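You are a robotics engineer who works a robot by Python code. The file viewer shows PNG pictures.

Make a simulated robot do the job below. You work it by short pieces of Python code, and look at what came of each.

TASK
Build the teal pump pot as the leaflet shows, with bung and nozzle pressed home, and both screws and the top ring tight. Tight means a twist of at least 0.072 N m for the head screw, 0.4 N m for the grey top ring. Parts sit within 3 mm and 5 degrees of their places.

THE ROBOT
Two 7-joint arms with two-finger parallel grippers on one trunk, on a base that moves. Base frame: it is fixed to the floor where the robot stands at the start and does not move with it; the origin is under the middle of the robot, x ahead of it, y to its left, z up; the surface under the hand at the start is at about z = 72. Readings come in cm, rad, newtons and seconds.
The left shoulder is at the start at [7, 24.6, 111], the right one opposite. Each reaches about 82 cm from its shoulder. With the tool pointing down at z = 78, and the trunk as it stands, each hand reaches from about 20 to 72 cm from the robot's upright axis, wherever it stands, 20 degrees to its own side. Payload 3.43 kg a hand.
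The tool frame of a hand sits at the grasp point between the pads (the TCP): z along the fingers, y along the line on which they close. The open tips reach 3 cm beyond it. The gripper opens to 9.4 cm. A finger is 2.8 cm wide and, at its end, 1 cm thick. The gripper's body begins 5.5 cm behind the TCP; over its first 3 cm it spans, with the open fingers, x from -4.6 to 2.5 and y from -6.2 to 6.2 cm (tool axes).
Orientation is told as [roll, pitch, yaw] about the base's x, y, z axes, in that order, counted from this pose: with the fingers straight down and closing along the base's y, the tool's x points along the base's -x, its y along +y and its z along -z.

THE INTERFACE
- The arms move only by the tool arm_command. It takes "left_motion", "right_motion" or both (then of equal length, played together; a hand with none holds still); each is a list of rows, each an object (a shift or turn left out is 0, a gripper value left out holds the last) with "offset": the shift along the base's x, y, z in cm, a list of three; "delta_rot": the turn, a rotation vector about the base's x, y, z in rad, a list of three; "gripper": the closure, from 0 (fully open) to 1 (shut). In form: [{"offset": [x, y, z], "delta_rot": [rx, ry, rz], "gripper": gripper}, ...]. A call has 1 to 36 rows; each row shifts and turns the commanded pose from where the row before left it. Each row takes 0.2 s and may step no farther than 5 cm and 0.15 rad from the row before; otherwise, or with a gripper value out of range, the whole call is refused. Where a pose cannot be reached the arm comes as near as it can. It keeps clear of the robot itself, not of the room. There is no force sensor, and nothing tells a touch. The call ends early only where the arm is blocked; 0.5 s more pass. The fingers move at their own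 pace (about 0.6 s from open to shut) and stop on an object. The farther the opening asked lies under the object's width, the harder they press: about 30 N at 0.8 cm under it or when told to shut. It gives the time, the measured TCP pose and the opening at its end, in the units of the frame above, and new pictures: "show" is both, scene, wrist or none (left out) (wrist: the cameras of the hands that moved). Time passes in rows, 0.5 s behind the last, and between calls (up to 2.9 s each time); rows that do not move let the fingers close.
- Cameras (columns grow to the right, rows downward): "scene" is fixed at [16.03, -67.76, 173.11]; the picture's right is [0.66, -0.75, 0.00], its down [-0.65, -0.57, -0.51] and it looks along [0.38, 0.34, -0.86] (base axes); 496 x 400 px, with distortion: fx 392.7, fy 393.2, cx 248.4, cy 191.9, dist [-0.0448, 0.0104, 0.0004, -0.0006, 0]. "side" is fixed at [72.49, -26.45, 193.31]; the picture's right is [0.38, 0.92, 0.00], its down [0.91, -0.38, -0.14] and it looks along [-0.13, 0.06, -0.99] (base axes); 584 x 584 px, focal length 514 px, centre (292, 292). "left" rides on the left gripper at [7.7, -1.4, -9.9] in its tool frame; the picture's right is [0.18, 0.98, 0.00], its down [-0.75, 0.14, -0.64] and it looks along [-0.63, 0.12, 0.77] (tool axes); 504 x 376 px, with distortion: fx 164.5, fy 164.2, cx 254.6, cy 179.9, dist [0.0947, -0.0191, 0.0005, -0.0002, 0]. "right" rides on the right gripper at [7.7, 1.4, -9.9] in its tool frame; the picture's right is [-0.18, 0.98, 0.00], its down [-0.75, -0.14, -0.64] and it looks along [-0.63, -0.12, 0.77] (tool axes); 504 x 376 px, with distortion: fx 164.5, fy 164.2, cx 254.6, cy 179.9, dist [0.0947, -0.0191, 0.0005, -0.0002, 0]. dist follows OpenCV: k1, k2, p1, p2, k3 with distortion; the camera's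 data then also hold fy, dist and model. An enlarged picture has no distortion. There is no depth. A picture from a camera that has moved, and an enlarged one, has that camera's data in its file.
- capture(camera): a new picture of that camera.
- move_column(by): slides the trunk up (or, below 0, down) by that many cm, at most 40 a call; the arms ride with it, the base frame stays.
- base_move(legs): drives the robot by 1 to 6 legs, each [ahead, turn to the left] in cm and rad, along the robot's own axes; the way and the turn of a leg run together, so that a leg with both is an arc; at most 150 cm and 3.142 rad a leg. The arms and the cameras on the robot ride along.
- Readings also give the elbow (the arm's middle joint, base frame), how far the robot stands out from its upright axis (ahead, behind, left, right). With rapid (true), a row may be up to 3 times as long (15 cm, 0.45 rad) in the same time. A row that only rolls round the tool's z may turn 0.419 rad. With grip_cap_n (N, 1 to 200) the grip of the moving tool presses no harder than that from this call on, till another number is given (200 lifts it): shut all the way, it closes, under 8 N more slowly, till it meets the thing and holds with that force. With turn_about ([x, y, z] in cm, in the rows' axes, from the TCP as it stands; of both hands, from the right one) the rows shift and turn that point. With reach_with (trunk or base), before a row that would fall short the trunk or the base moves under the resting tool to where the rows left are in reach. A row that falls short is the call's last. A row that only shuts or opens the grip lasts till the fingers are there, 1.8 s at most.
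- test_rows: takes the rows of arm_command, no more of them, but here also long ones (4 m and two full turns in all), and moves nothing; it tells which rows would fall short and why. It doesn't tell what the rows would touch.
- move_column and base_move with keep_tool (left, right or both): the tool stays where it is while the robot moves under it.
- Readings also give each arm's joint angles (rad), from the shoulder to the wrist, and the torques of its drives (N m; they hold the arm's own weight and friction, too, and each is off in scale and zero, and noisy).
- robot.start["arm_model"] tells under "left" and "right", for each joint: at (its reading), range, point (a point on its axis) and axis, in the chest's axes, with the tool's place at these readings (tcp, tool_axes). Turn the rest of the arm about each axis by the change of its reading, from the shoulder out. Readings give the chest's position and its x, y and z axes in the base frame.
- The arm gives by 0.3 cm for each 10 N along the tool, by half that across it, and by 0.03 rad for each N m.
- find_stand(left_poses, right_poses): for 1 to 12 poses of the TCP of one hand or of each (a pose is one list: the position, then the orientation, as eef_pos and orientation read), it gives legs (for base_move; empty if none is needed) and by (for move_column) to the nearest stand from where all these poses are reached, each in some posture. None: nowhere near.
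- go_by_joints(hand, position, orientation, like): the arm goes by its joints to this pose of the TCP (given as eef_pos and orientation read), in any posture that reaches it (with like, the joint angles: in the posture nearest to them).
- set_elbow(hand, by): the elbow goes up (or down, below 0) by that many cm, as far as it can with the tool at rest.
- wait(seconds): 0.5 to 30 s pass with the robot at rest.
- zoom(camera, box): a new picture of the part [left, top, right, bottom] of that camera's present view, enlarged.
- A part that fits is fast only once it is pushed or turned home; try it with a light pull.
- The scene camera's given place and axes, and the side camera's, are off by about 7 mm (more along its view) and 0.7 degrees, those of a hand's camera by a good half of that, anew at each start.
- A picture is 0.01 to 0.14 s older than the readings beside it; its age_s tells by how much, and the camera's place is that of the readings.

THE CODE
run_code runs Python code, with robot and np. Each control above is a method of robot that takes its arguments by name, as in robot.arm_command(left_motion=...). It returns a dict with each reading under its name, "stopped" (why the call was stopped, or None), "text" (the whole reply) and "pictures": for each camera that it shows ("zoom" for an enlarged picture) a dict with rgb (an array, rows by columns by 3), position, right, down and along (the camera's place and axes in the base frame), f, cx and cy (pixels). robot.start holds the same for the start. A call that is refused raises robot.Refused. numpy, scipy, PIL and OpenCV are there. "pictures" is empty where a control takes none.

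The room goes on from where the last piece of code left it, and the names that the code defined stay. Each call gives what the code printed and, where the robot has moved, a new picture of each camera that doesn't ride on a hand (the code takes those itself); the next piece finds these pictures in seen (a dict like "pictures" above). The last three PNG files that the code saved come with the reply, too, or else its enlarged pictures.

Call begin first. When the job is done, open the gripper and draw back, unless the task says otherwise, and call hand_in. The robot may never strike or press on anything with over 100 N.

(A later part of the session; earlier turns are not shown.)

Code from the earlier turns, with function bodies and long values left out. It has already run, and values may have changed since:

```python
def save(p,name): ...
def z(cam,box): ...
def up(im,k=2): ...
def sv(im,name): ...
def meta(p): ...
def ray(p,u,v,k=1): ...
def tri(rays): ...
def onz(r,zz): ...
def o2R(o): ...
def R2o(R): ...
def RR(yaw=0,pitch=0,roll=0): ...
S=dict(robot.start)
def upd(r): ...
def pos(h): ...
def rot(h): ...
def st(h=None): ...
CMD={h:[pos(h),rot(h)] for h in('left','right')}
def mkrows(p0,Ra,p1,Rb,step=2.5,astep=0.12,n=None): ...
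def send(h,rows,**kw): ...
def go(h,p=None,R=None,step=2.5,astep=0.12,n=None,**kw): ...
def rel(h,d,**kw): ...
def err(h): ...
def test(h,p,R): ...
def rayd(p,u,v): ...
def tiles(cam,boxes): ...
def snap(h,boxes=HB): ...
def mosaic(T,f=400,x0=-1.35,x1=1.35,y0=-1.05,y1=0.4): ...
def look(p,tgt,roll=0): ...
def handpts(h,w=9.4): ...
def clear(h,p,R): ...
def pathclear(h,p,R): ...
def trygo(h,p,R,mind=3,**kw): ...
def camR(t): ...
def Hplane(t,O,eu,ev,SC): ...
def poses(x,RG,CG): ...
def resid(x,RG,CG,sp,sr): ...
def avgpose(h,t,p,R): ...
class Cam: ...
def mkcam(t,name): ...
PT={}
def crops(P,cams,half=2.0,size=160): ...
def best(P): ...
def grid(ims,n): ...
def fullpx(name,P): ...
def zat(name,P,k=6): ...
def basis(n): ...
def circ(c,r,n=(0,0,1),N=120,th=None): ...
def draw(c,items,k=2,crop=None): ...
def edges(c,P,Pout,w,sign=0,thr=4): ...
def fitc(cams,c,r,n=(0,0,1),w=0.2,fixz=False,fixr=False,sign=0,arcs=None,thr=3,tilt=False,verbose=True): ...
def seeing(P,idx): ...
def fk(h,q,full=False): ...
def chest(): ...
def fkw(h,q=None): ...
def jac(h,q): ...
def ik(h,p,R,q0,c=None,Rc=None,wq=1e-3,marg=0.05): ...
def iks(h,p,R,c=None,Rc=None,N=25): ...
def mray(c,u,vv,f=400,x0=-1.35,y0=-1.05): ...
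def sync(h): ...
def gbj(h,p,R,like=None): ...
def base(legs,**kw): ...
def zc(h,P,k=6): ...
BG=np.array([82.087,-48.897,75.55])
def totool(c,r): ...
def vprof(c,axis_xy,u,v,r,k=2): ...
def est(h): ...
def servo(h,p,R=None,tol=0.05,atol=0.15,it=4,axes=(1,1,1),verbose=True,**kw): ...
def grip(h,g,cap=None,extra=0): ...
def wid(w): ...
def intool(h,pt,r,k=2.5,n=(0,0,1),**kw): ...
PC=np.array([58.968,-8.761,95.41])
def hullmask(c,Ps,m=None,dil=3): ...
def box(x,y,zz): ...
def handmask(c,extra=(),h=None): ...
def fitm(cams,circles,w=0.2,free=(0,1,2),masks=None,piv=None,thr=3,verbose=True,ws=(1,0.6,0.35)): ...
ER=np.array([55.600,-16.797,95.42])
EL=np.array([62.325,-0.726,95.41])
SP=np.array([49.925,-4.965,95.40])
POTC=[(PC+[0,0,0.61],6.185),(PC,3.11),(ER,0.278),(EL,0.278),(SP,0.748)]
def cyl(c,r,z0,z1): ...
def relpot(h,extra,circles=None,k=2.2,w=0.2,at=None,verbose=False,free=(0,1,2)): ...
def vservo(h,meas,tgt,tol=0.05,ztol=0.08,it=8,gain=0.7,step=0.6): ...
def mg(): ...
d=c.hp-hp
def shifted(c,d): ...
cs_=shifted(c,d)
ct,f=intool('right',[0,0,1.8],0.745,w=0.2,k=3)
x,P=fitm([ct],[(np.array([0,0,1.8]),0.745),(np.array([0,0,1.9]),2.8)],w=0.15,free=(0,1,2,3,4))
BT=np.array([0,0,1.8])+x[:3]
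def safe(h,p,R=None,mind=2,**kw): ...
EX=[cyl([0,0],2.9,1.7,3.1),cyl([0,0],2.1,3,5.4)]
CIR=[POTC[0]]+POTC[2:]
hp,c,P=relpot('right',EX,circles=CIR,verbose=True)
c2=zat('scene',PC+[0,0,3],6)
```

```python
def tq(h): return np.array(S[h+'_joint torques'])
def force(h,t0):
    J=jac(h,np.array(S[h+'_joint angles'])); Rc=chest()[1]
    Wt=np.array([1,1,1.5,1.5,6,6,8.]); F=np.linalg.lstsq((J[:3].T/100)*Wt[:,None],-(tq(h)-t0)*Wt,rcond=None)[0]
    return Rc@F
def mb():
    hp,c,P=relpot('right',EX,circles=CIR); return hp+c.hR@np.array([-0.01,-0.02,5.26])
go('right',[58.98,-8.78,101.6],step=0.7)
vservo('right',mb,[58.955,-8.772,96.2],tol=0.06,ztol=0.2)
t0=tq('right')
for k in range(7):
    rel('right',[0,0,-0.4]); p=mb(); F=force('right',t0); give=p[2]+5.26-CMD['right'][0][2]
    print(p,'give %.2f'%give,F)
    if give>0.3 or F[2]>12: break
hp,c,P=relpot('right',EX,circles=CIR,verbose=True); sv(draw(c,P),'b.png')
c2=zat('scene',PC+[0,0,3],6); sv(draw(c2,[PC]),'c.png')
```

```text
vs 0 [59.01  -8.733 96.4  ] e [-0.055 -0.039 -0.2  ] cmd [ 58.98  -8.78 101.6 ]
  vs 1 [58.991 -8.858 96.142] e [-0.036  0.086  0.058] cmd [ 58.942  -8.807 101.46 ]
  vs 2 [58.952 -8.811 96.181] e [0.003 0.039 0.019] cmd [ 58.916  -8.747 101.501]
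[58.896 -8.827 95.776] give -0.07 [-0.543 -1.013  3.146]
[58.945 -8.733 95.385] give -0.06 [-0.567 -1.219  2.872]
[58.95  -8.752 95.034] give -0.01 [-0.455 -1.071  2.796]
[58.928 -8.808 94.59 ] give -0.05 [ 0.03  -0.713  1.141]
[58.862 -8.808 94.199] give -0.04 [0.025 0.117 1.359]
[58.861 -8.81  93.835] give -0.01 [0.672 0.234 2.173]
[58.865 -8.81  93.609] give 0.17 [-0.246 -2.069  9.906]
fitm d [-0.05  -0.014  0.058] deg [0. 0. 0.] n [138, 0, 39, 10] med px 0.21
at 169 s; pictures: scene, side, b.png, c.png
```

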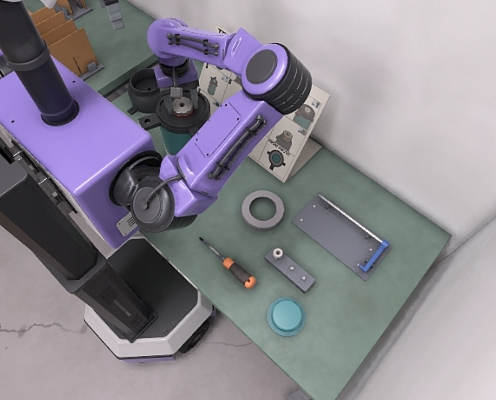

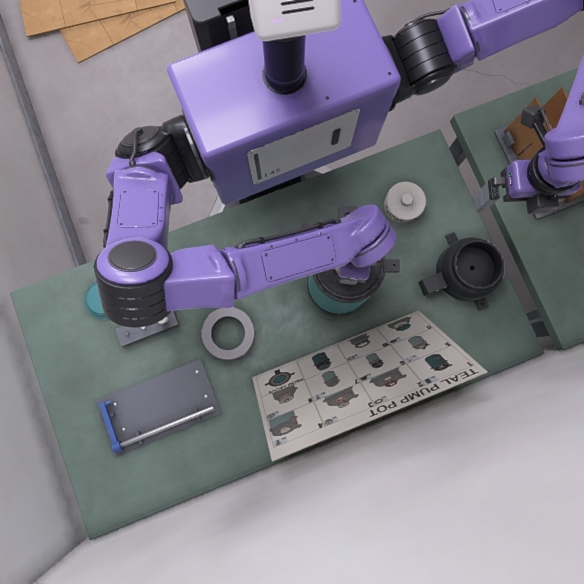

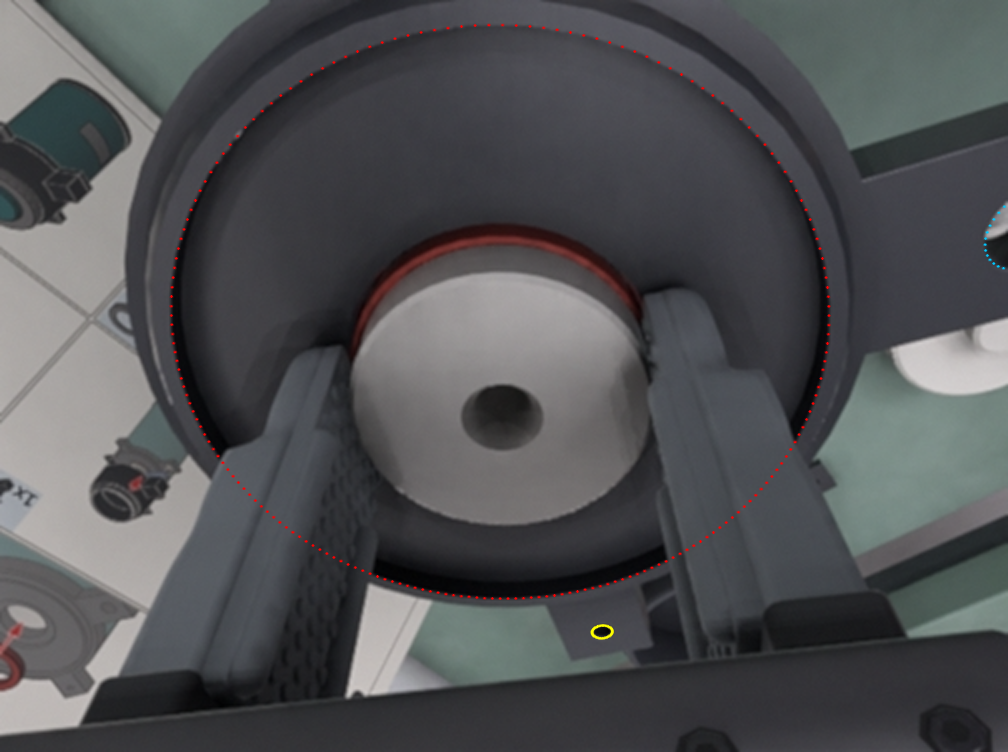

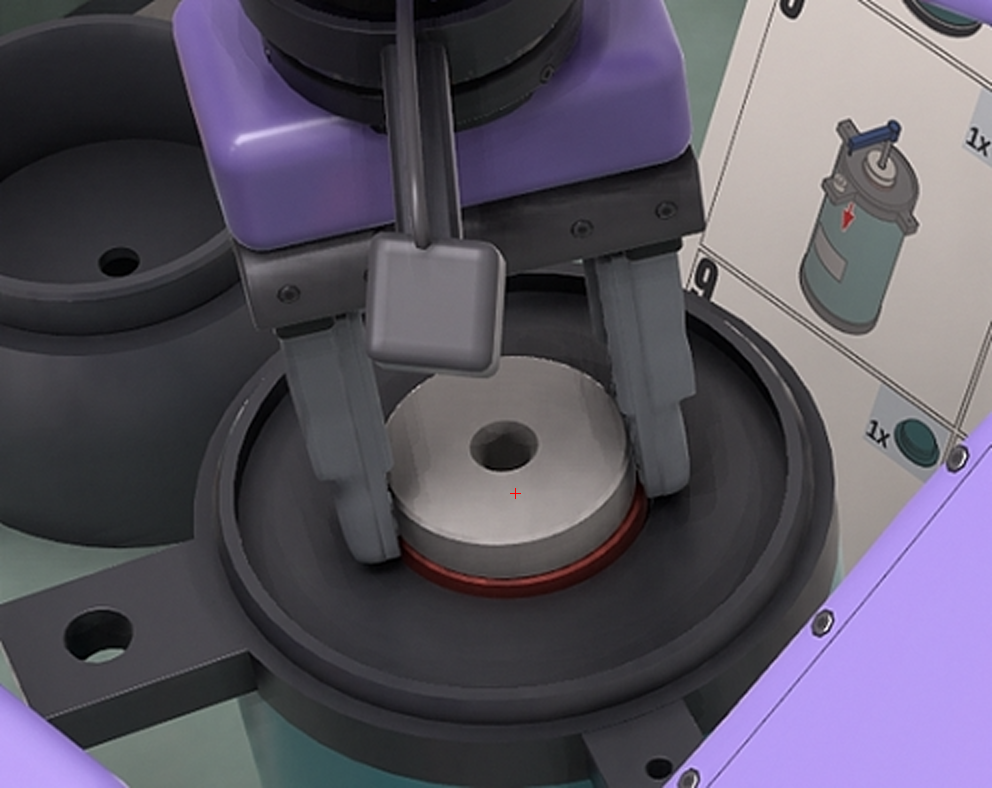

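```python
grip('right',wid(7.0)); rel('right',[0,0,3],step=1)
def bungtop():
    hp,c,P=relpot('right',[cyl([0,0],0.1,2.3,3.1)],circles=CIR); cs_=shifted(c,c.hp-hp); c2=zat('scene',PC+[0,0,2],6)
    B0=np.array([PC[0],PC[1],97.0])
    x,P=fitm([cs_,c2],[(B0,0.745),(B0-[0,0,0.1],2.8)],w=0.2,free=(0,1,2,3,4)); return B0+x[:3],draw(cs_,P),draw(c2,P)
b,i1,i2=bungtop(); print(b)
grip('right',wid(2.0),cap=30)
go('right',[58.97,-8.76,100.4],step=0.7); t0=tq('right')
for k in range(9):
    rel('right',[0,0,-0.2]); hp,c,P=relpot('right',[],circles=CIR); F=force('right',t0); give=hp[2]-CMD['right'][0][2]
    print(hp,'give %.2f'%give,F)
    if give>1.0 or F[2]>38: break
go('right',[58.97,-8.76,102],step=0.8); grip('right',wid(7.0))
b,i1,i2=bungtop(); print(b); sv(i1,'a.png'); sv(i2,'b.png')
```

```text
fitm d [-0.103 -0.047  0.019] deg [-0.023 -0.398  0.   ] n [40, 112, 40, 110] med px 0.16
[58.865 -8.808 97.019]
[ 58.985  -8.917 100.134] give -0.07 [-0.375 -0.972  1.23 ]
[ 59.04   -8.86  100.118] give 0.12 [ 2.892 -2.383  6.572]
[ 59.026  -8.861 100.118] give 0.32 [ 1.635 -0.442  8.561]
[ 59.01   -8.851 100.116] give 0.52 [ 1.415 -1.052 15.443]
[ 59.009  -8.847 100.117] give 0.72 [ 2.605 -3.643 21.043]
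[ 59.006  -8.845 100.116] give 0.92 [ 3.368 -2.826 22.404]
[ 59.     -8.842 100.118] give 1.12 [ 4.314 -3.091 29.382]
fitm d [0.007 0.011 0.062] deg [ 0.015 -0.369  0.   ] n [39, 112, 40, 111] med px 0.17
[58.975 -8.75  97.062]
at 178 s; pictures: scene, side, a.png, b.png
```

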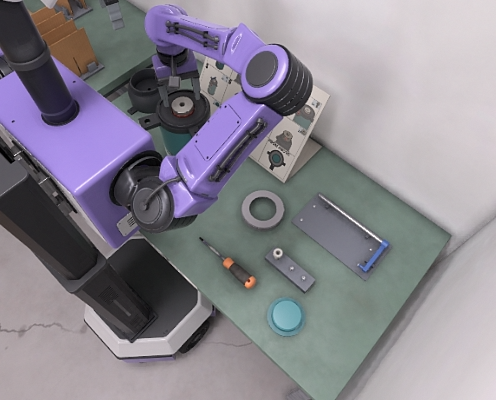

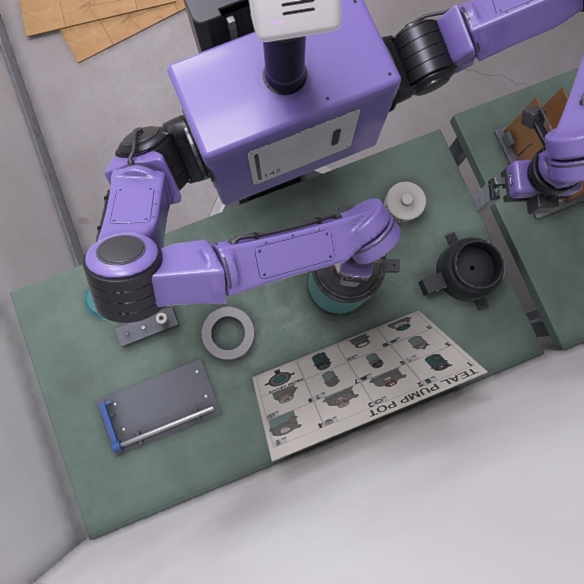

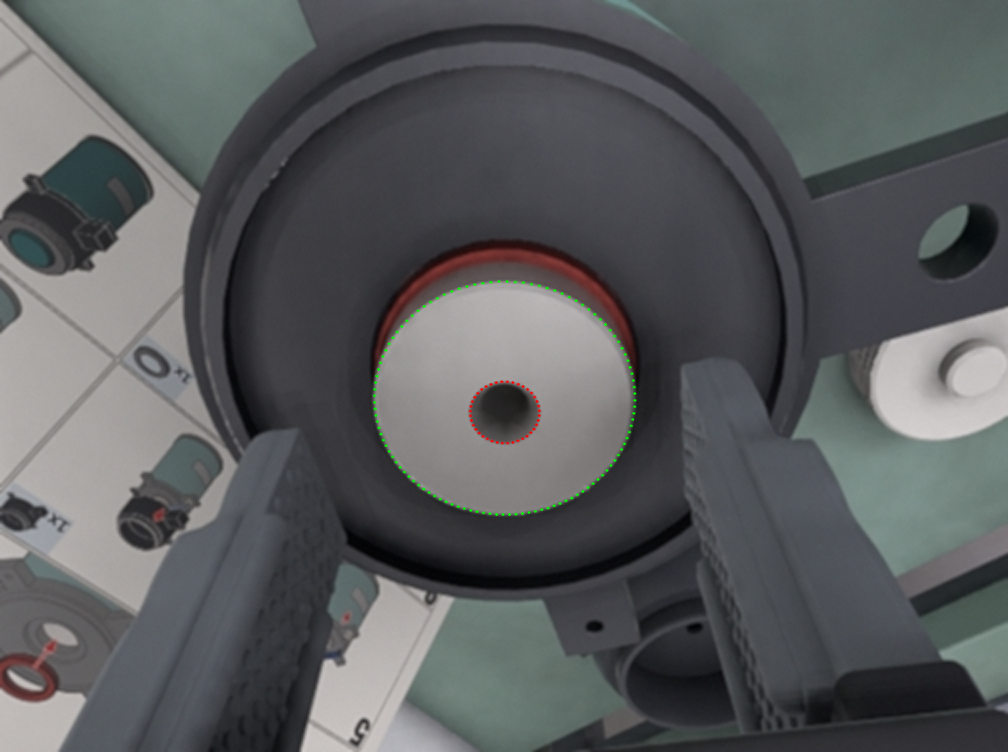

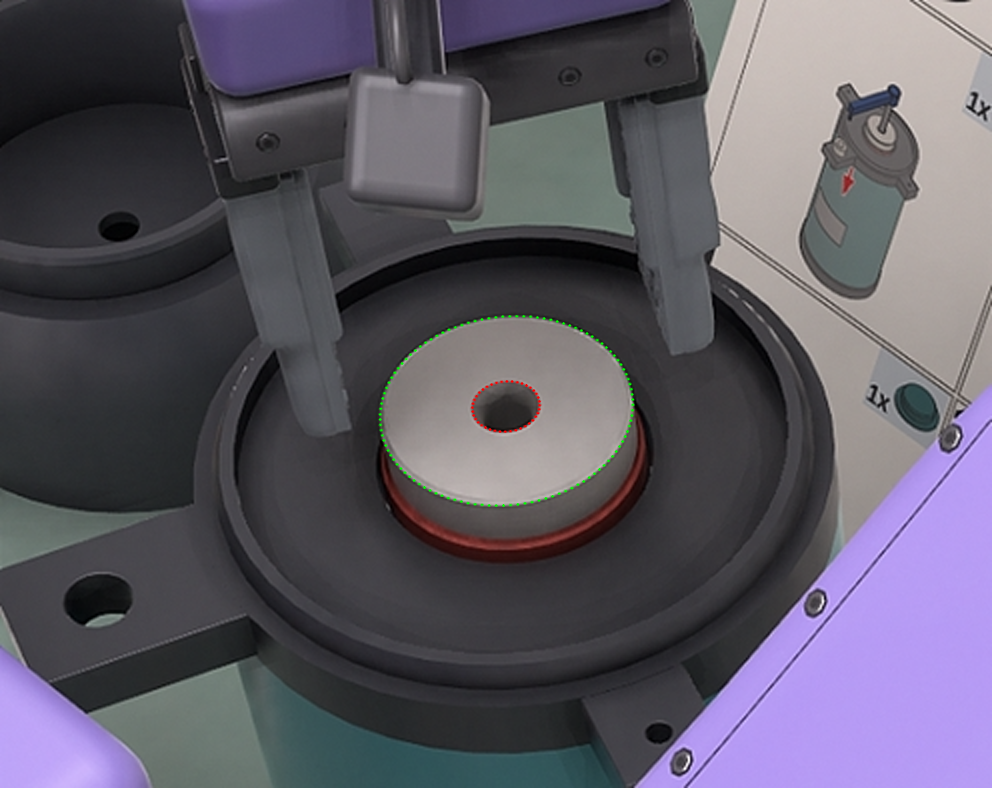

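```python
go('right',[58.97,-8.76,99.1],step=0.8)
hp,c,P=relpot('right',EX,circles=CIR); print(hp)
t0=tq('right'); print(grip('right',1,cap=15))
def potrel_scene():
    c2=zat('scene',PC+[0,0,2],6); x,P=fitm([c2],POTC[:1]+POTC[2:],w=0.2,verbose=False,free=(0,1,2,5),piv=PC); return x
for k in range(4):
    hp,c,P=relpot('right',EX,circles=CIR); print(hp,'give %.2f'%(hp[2]-CMD['right'][0][2]),force('right',t0),c.hp)
    if k<3: rel('right',[0,0,0.09])
rel('right',[0,0,-0.27]); grip('right',wid(7.0)); rel('right',[0,0,3],step=1)
b,i1,i2=bungtop(); print(b)
```

```text
[58.88  -8.805 99.063]
5.52
[58.912 -8.823 99.047] give -0.05 [ 0.263  0.15  -1.387] [58.883 -8.84  99.037]
[58.91  -8.824 99.046] give -0.14 [ 2.471  0.041 -0.94 ] [58.875 -8.84  99.038]
[58.909 -8.823 99.044] give -0.24 [ 1.989  1.169 -5.674] [58.855 -8.849 99.043]
[58.911 -8.824 99.045] give -0.32 [ 1.494  1.553 -6.125] [58.864 -8.854 99.038]
fitm d [0.007 0.014 0.059] deg [ 0.011 -0.382  0.   ] n [40, 112, 40, 111] med px 0.17
[58.975 -8.747 97.059]
at 183 s; pictures: scene, side, 491_zoom.png, 495_zoom.png, 496_zoom.png
```

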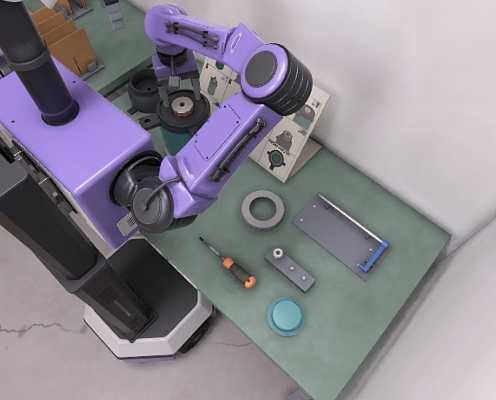

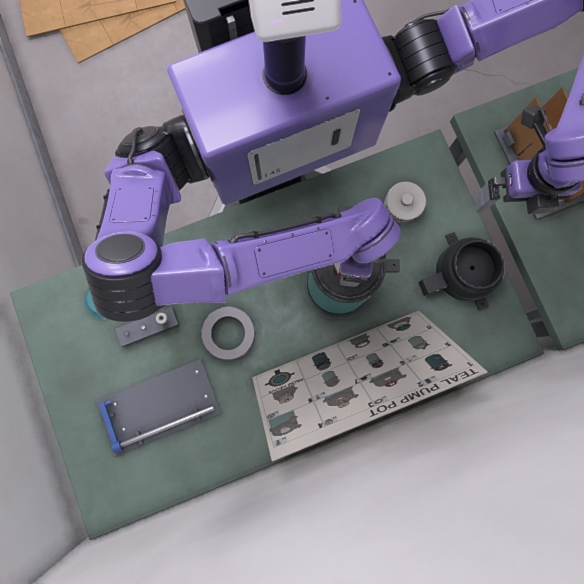

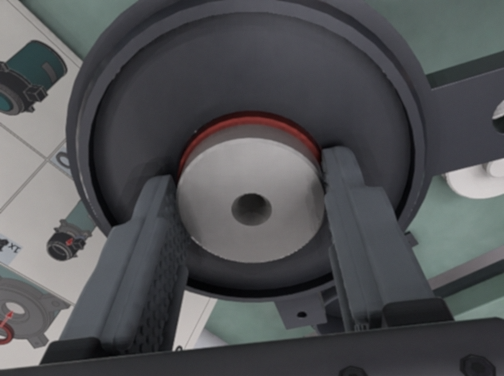

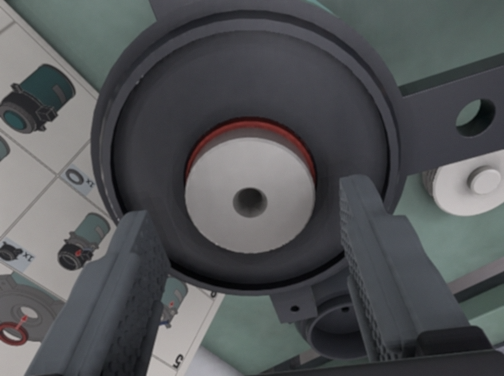

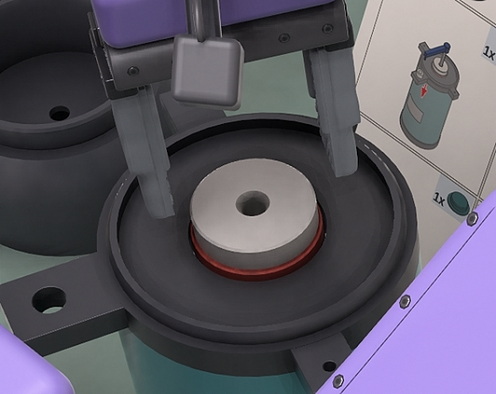

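```python
POTH=97.2
go('right',[59,-15,106],step=2.5)
safe('right',[56,-40,100],RR(20),step=3)
safe('right',[50,-52,86],RR(0),step=3)
grip('right',0)
st('right')
NZ=np.array([51.234,-49.399,77.0])
views=[]
for p,R in [([47,-52.5,82],RR(0))]:
    safe('right',p,R); views.append(zat('right',[51.2,-53,75.5],4))
st('right')
c=views[0]
sv(draw(c,[NZ,PT['s1'],PT['s2']]),'a.png')
c=zat('right',NZ-[0,0,1.5],6); sv(draw(c,[NZ]),'b.png'); cN=c
c=zat('right',PT['s1']-[0,0,0.5],10); sv(draw(c,[PT['s1']]),'c.png'); cS=c
```

```text
skip [50, -52, 86] right hand would fall short: row 1, 2, 3, 4 (row 1: joint 4 at its end (1 is at the shoulder); short by 4.8 cm and 0.087 rad; another posture of the arm reaches the last pose; with reach_with the robot looks for a place from which the rows are in reach)
Traceback (most recent call last):
  File "code40", line 4, in <module>
    safe('right',[50,-52,86],RR(0),step=3)
    ~~~~^^^^^^^^^^^^^^^^^^^^^^^^^^^^^^^^^^
  File "code36", line 3, in safe
    if not trygo(h,p,R,mind=mind,**kw): raise RuntimeError('not safe')
                                        ^^^^^^^^^^^^^^^^^^^^^^^^^^^^^^
RuntimeError: not safe
at 187 s; pictures: scene, side
```

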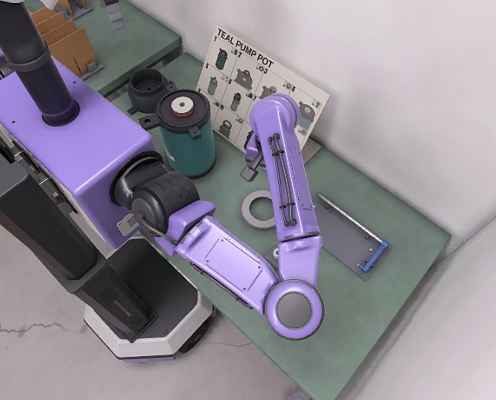

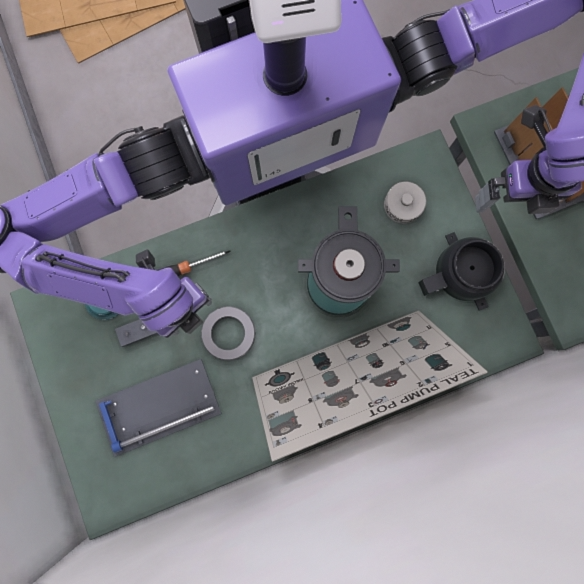

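```python
base([[-11,0]])
safe('right',[50,-52,88],RR(0),step=3)
grip('right',0)
NZ=np.array([51.234,-49.399,77.0])
safe('right',[47,-52.5,82],RR(0))
st('right')
c=zat('right',[51.2,-53,75.5],4)
sv(draw(c,[NZ,PT['s1'],PT['s2']]),'a.png')
grip('right',wid(5))
c=zat('right',NZ-[0,0,1.5],6); sv(draw(c,[NZ]),'b.png'); cN=c
c=zat('right',PT['s1']-[0,0,0.5],10); sv(draw(c,[PT['s1']]),'c.png'); cS=c
```

```text
None [14.85, -10.32, 0.001] [14.82, -10.13, 110.95]
right [ 46.83 -52.55  82.1 ] [-0.11  0.    0.23] w 9.4 q [ 2.541  2.248  0.546  2.257 -1.304 -2.236  1.045] tq [ 2.97 -7.85  5.94  3.75 -0.07  0.11 -0.02] elb [13.94, -58.32, 95.54]
at 194 s; pictures: scene, side, a.png, b.png, c.png
```

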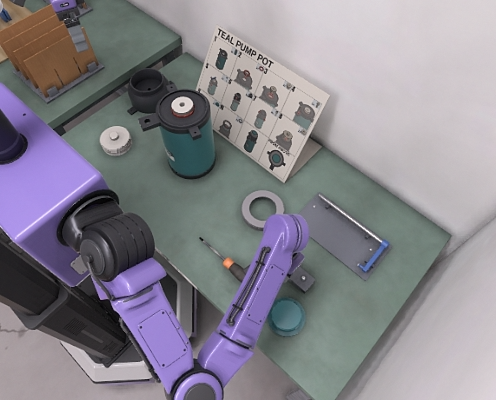

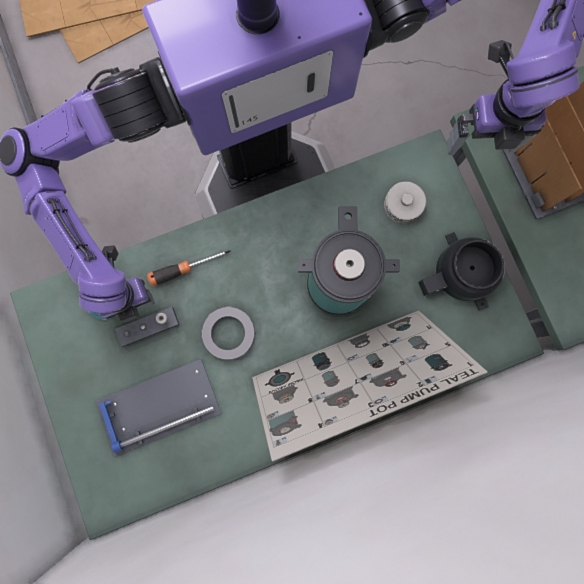

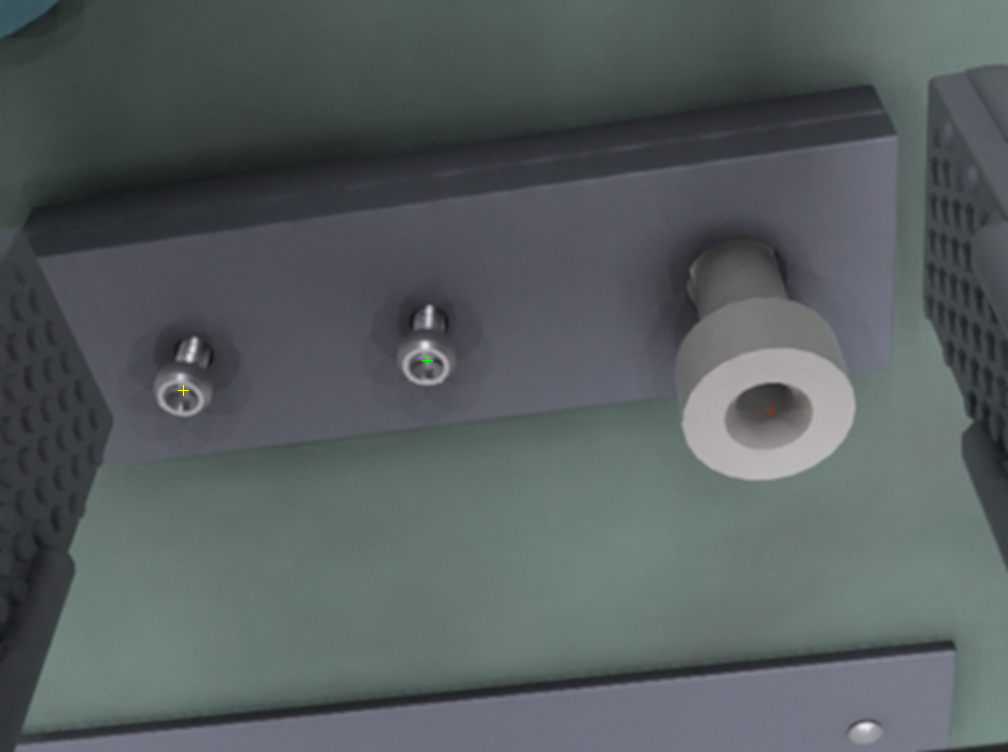

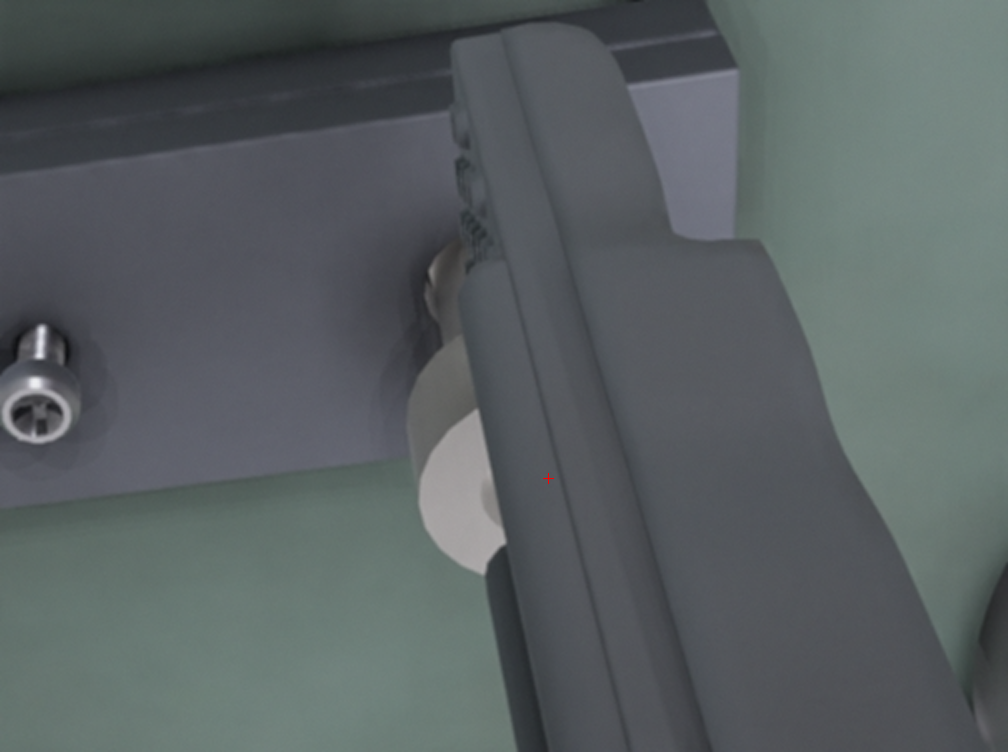

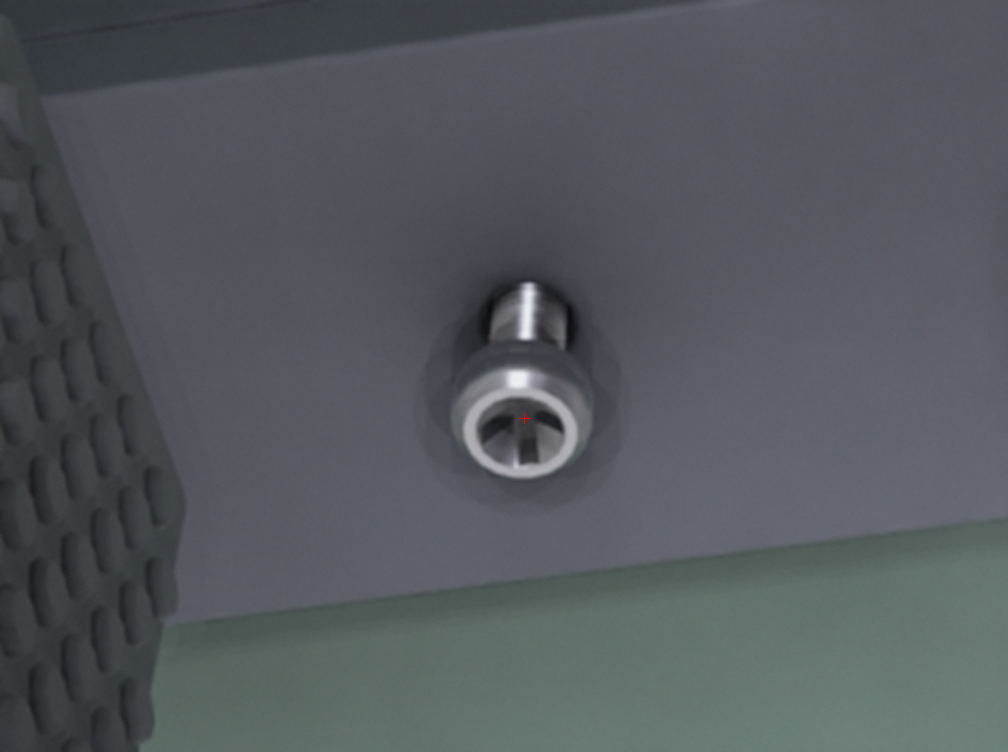

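```python
grip('right',0)
c=zat('right',[51.2,-51,75.5],4.5); cA=c
fx=[zat('scene',[51.2,-53,75.5],6),zat('side',[51.2,-53,75.5],6)]
fn=fitc([c]+fx,NZ,1.2,w=0.15); fn2=fitc([c]+fx,NZ,0.6,w=0.15)
sv(draw(c,[circ(fn[:3],fn[3],N=30),circ(fn2[:3],fn2[3],N=20),circ(fn[:3]-[0,0,1.2],fn[3],N=30),circ([fn[0],fn[1],73.2],0.7,N=20)]),'a.png')
sv(draw(fx[0],[circ(fn[:3],fn[3],N=20)]),'b.png')
grip('right',wid(4.2))
go('right',[fn[0],fn[1],82],RR(0)); st('right')
c=zat('right',NZ,4); f=fitc([c],fn[:3],fn[3],fixz=True,w=0.2); print(f[:3]-c.hp)
sv(draw(c,[circ(f[:3],f[3],N=30)]),'c.png')
```

```text
circle [ 51.232 -49.431  77.148] r 1.194  n [120, 0, 111] med px 0.31
circle [ 51.231 -49.431  77.154] r 0.606  n [120, 0, 120] med px 0.37
right [ 51.04 -49.54  82.03] [ 0.    0.11 -0.06] w 4.2 q [ 2.745  2.019  0.269  2.178 -1.302 -2.066  1.136] tq [ 5.93 -9.69  6.83  2.54 -0.05  0.11  0.02] elb [19.95, -61.3, 98.59]
circle [ 51.272 -49.433  77.148] r 1.195  n [119] med px 0.13
[ 0.164  0.126 -4.943]
at 199 s; pictures: scene, side, a.png, b.png, c.png
```

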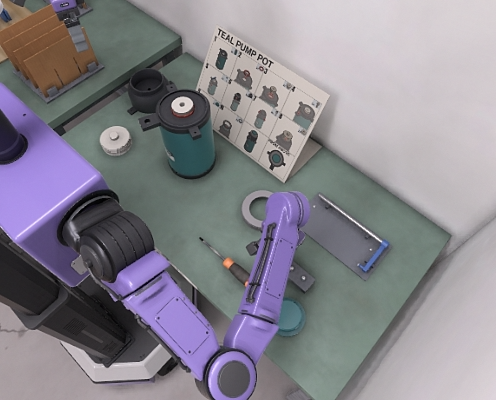

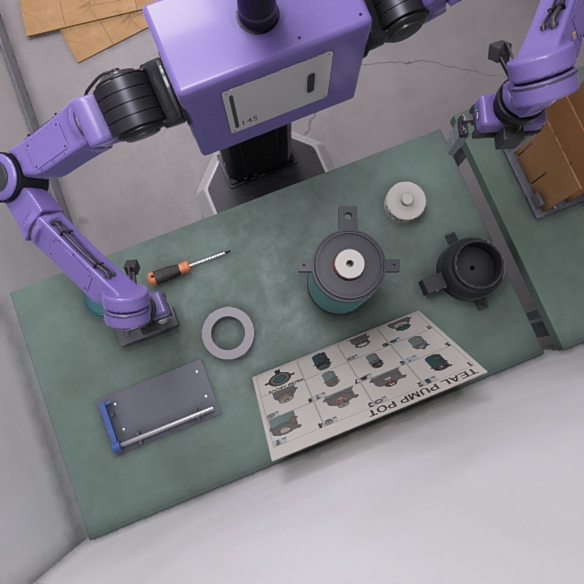

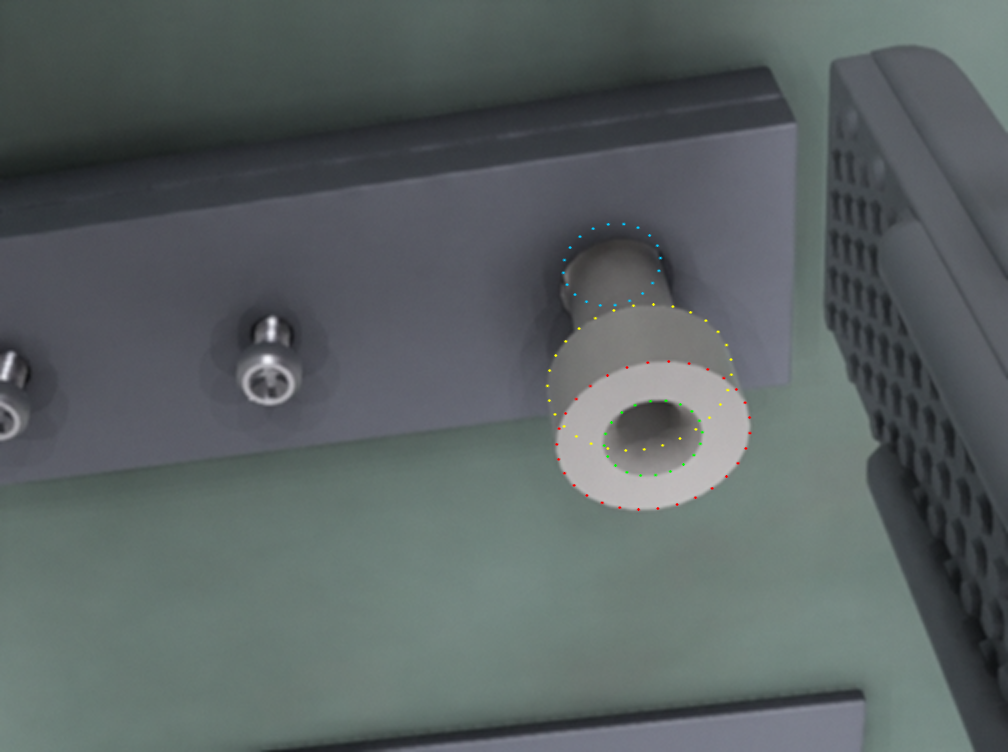

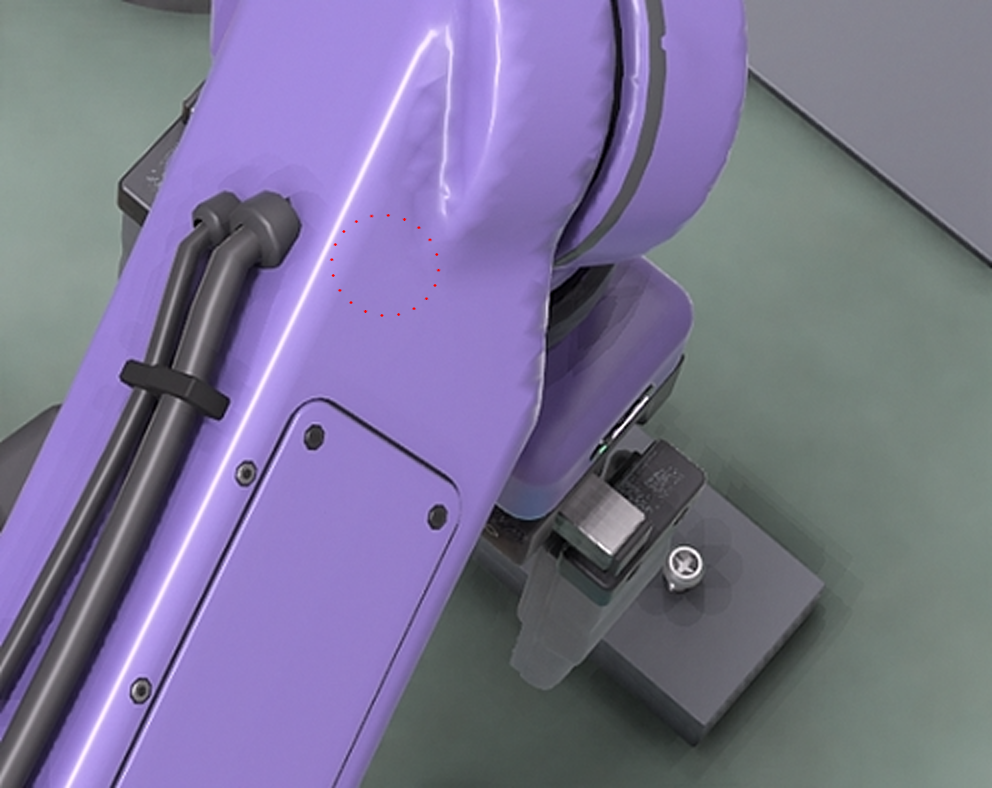

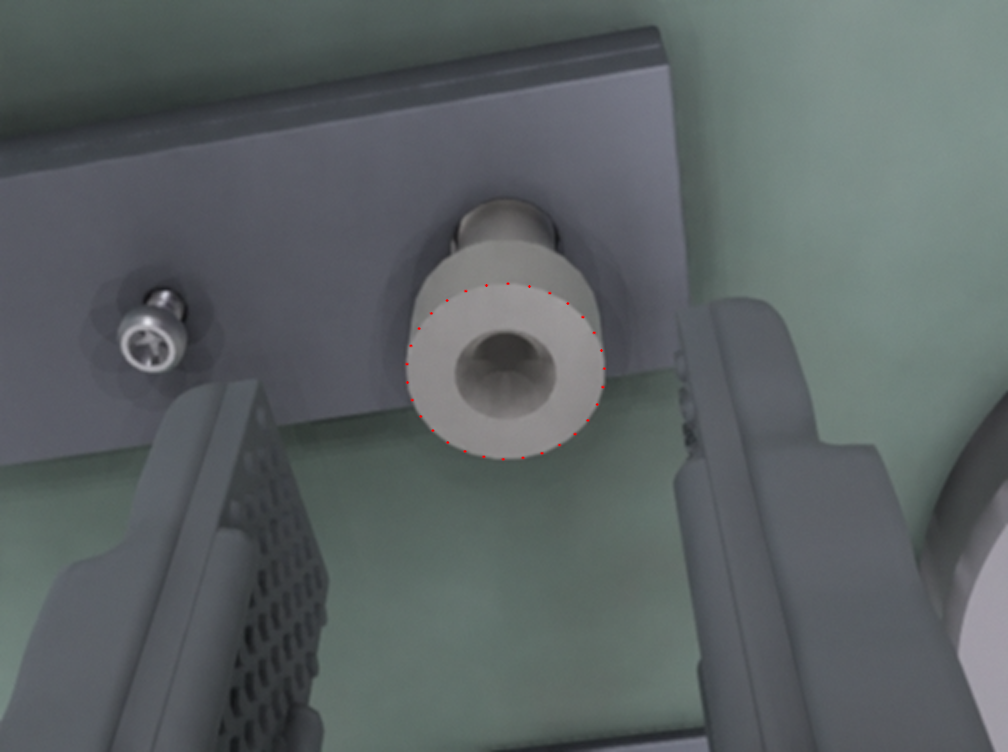

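```python
NZ=fn[:3].copy()
def mn():
    c=zat('right',NZ,4); x,P=fitm([c],[(NZ,1.195),(NZ,0.606)],w=0.25,masks=[handmask(c)],verbose=False); return c.hp-x[:3]
go('right',[51.35,-49.35,79.4],step=1)
vservo('right',mn,[NZ[0],NZ[1],79.15],tol=0.06,ztol=0.1)
print(grip('right',1,cap=25)); t0=tq('right')
rel('right',[0,0,1],step=0.5); print(force('right',t0))
rel('right',[0,0,4],step=1); print(S['right_grip_width'])
def toolcam(h,pt,k):
    c=zat(h,pos(h)+rot(h)@np.array(pt,float),k); ct=Cam(c.t,c.hR.T@c.R,c.hR.T@(c.C-c.hp),'tool'); return ct
ct=toolcam('right',[0,0,3.5],4.5)
x,P=fitm([ct],[(np.array([0,0,2.]),1.195),(np.array([0,0,2.]),0.606)],w=0.15,free=(0,1,2,3,4)); NT=np.array([0,0,2.])+x[:3]
sv(draw(ct,P+[circ(NT+[0,0,4],0.7,N=20),circ(NT+[0,0,4.5],0.7,N=20)]),'a.png')
```

```text
vs 0 [ 51.185 -49.505  79.423] e [ 0.047  0.074 -0.273] cmd [ 51.35 -49.35  79.4 ]
  vs 1 [ 51.13  -49.431  79.224] e [ 0.102 -0.    -0.074] cmd [ 51.383 -49.298  79.209]
  vs 2 [ 51.284 -49.465  79.093] e [-0.052  0.034  0.057] cmd [ 51.454 -49.298  79.157]
  vs 3 [ 51.303 -49.477  79.164] e [-0.071  0.046 -0.014] cmd [ 51.418 -49.275  79.197]
  vs 4 [ 51.267 -49.439  79.17 ] e [-0.035  0.008 -0.02 ] cmd [ 51.368 -49.242  79.187]
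2.22
[ 1.01   0.068 -0.259]
2.22
fitm d [ 0.064 -0.011 -0.072] deg [-0.529  0.711  0.   ] n [25, 30] med px 0.19
at 205 s; pictures: scene, side, a.png
```

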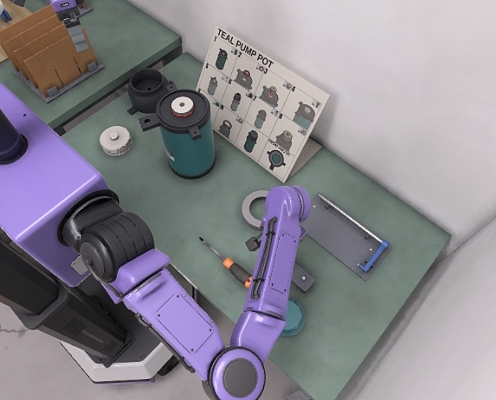

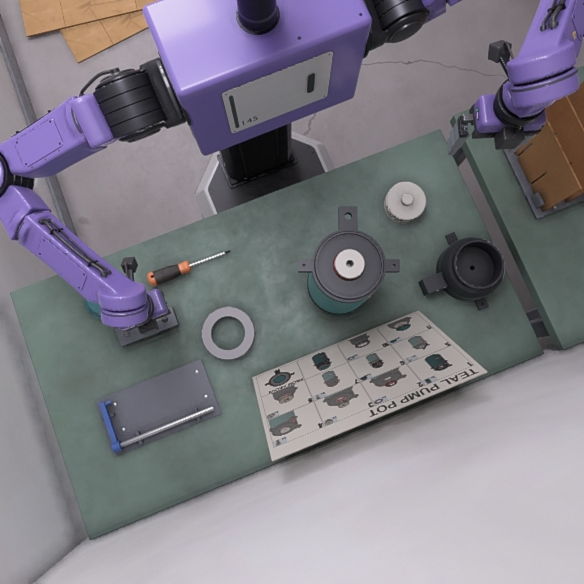

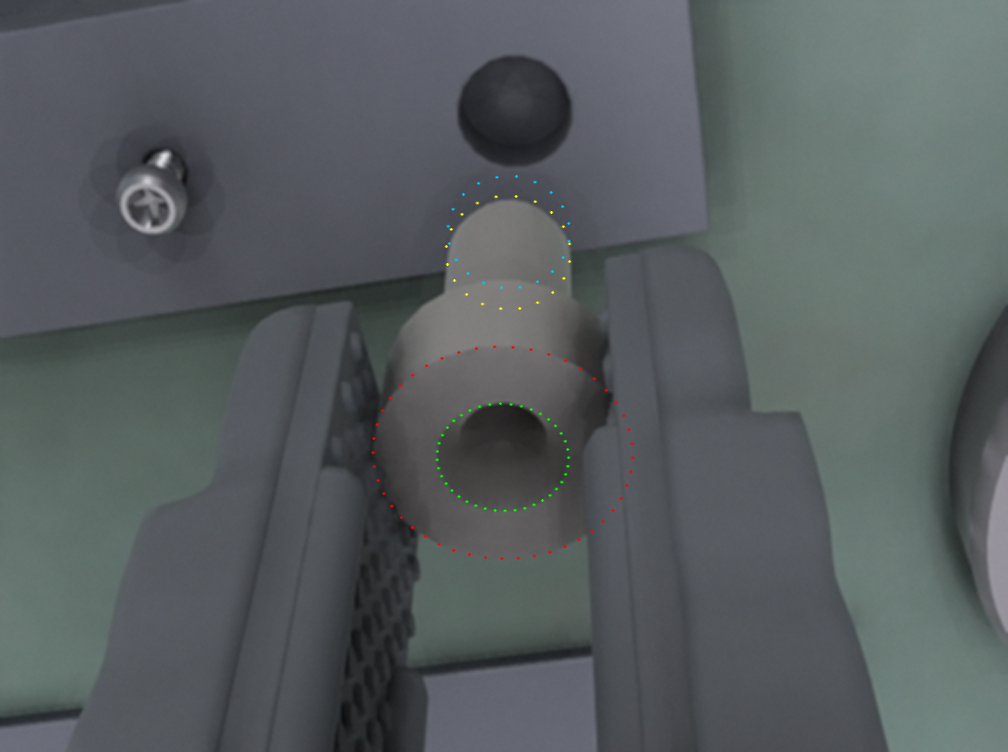

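```python
safe('right',[53,-42,104],RR(30),step=3)
safe('right',[50,-15,107],RR(67),step=3)
safe('right',[49.93,-4.96,103.2],RR(67),step=2)
st('right'); print(err('right'))
EXN=[cyl(NT,1.25,1.9,3.2),cyl(NT,0.75,3,6.3)]
B0=np.array([PC[0],PC[1],97.06])
c=zat('right',SP,4.5); sv(draw(c,[circ(SP,0.748,N=30)]),'a.png')
c2=zat('scene',SP+[0,0,1],8); tip=c.hp+c.hR@(NT+[0,0,4.2]); print(tip)
sv(draw(c2,[circ(SP,0.748,N=20),circ(tip,0.6,N=20),circ(tip+[0,0,3],1.195,N=20)]),'b.png')
```

```text
right [ 49.64  -4.86 103.16] [ 0.    0.11 66.98] w 2.22 q [ 2.306  0.178  1.274  1.847 -0.436 -1.532  0.737] tq [10.65  4.43  6.63 -4.68 -0.09  0.11 -0.07] elb [43.84, -37.37, 129.75]
(array([-0.29,  0.1 , -0.04]), array([-0.105,  0.045, -0.021]))
[49.696 -4.993 96.97 ]
at 212 s; pictures: scene, side, a.png, b.png
```

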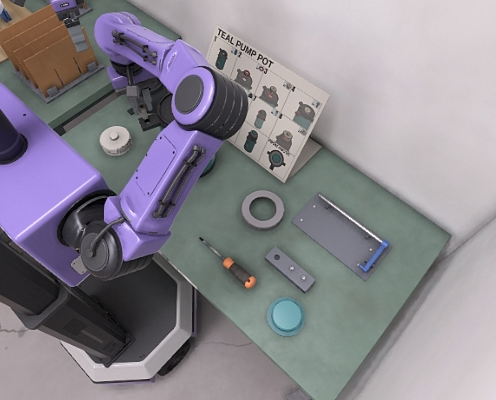

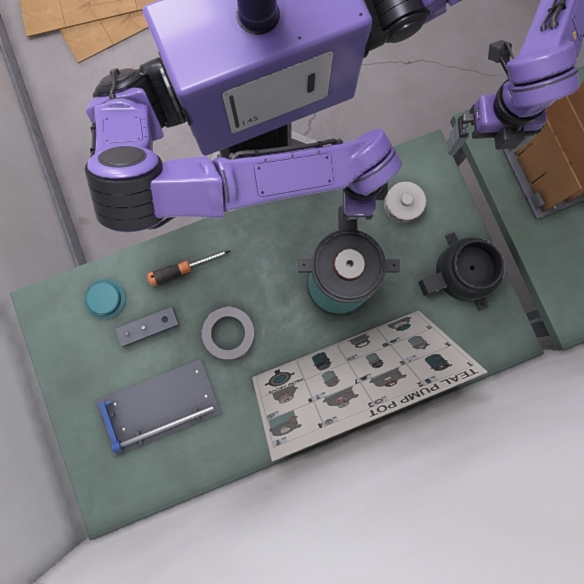

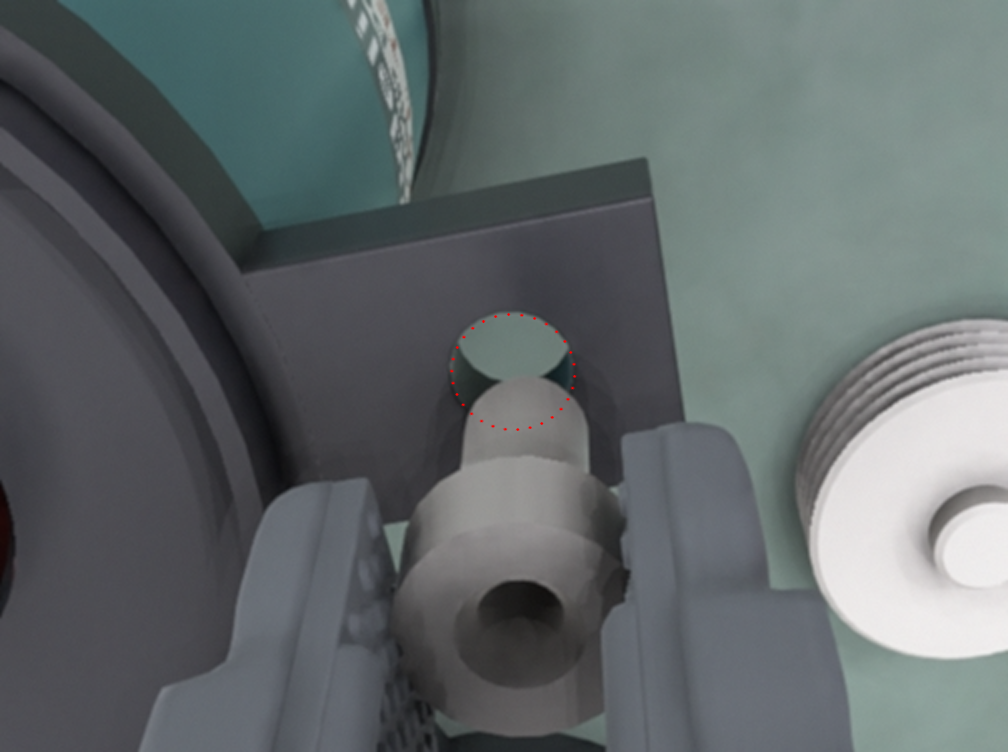

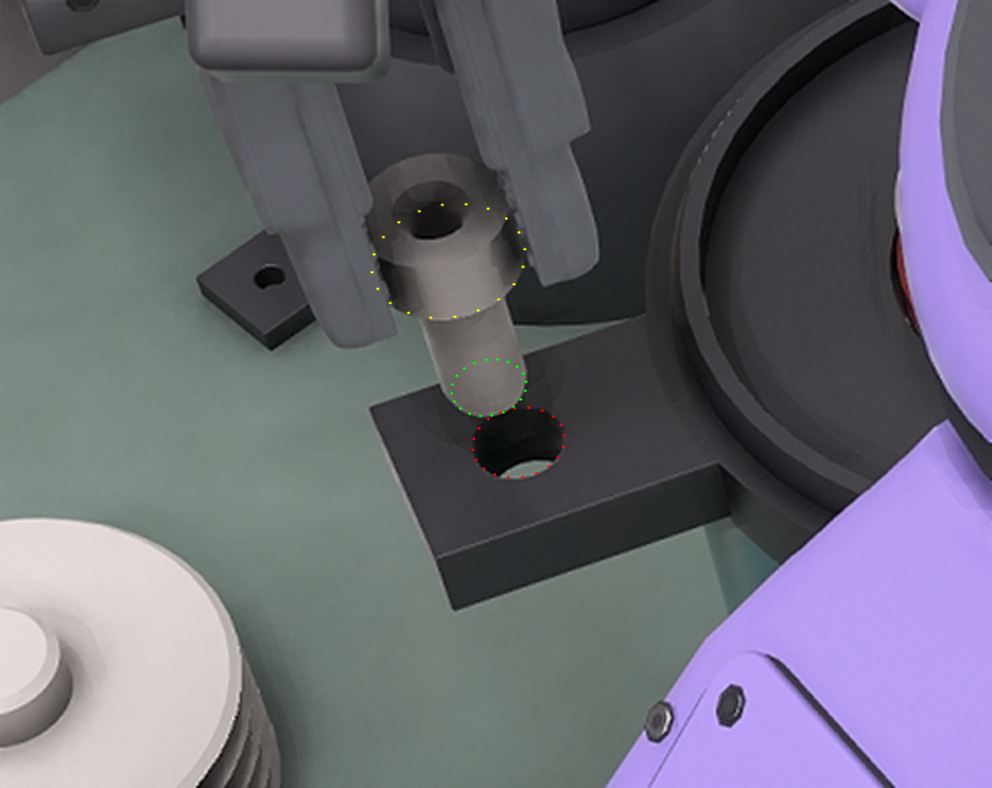

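```python
CIRB=[POTC[0],(B0,0.745),(B0-[0,0,0.1],2.8),(SP,0.748),(ER,0.278),(EL,0.278)]
MID=(PC*0.45+SP*0.55)
def mz(cir=CIRB):
    hp,c,P=relpot('right',EXN,circles=cir,at=MID,k=2.2); global lastc; lastc=(c,P); return hp+c.hR@(NT+[0,0,4.2])
rel('right',[0.2,0,-0.9],step=0.5)
vservo('right',mz,[SP[0],SP[1],95.8],tol=0.04,ztol=0.15)
sv(draw(*lastc),'a.png')
t0=tq('right'); C2=[CIRB[0],CIRB[1],CIRB[2],CIRB[4],CIRB[5]]
for k in range(12):
    rel('right',[0,0,-0.3]); p=mz(C2); F=force('right',t0); give=p[2]+6.13-CMD['right'][0][2]
    print(p,'give %.2f'%give,F)
    if give>0.22 or F[2]>9 or p[2]<92.75: break
c2=zat('scene',SP+[0,0,1],8); sv(draw(c2,[circ(SP,0.748,N=20)]),'b.png')
```

```text
vs 0 [49.92  -4.991 96.148] e [ 0.005  0.026 -0.348] cmd [ 50.13  -4.96 102.3 ]
  vs 1 [49.972 -5.001 95.936] e [-0.047  0.036 -0.136] cmd [ 50.133  -4.942 102.056]
  vs 2 [49.915 -5.028 95.906] e [ 0.01   0.063 -0.106] cmd [ 50.101  -4.917 101.961]
  vs 3 [49.884 -5.066 95.914] e [ 0.041  0.101 -0.114] cmd [ 50.108  -4.873 101.886]
  vs 4 [49.965 -4.983 95.826] e [-0.04   0.018 -0.026] cmd [ 50.136  -4.803 101.807]
  vs 5 [49.87  -4.953 95.694] e [ 0.055 -0.012  0.106] cmd [ 50.108  -4.79  101.789]
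  vs 6 [49.85  -4.949 95.682] e [ 0.075 -0.016  0.118] cmd [ 50.147  -4.799 101.864]
  vs 7 [49.992 -5.027 95.86 ] e [-0.067  0.062 -0.06 ] cmd [ 50.199  -4.81  101.946]
  vs 8 [50.    -5.022 95.89 ] e [-0.075  0.057 -0.09 ] cmd [ 50.152  -4.767 101.904]
[50.009 -5.003 95.57 ] give 0.10 [ 0.08  -0.413  0.829]
[49.931 -4.952 95.19 ] give 0.02 [-0.574 -1.781  2.661]
[49.948 -4.982 94.924] give 0.05 [-1.39  -3.22   2.504]
[49.922 -4.966 94.596] give 0.02 [-0.504 -2.931  2.149]
[49.898 -4.964 94.279] give 0.01 [-0.599 -1.654  2.013]
[49.938 -4.958 94.005] give 0.03 [-0.245 -1.238  0.102]
[49.981 -4.973 93.782] give 0.11 [-0.608 -3.209  1.069]
[49.929 -4.95  93.386] give 0.01 [-0.829 -1.568  1.611]
[49.977 -4.972 93.084] give 0.01 [-1.279 -3.376  2.767]
[50.011 -4.977 92.772] give -0.00 [-0.309 -1.593  1.222]
[49.872 -4.918 92.481] give 0.01 [-0.634 -1.947  1.873]
at 225 s; pictures: scene, side, a.png, b.png
```

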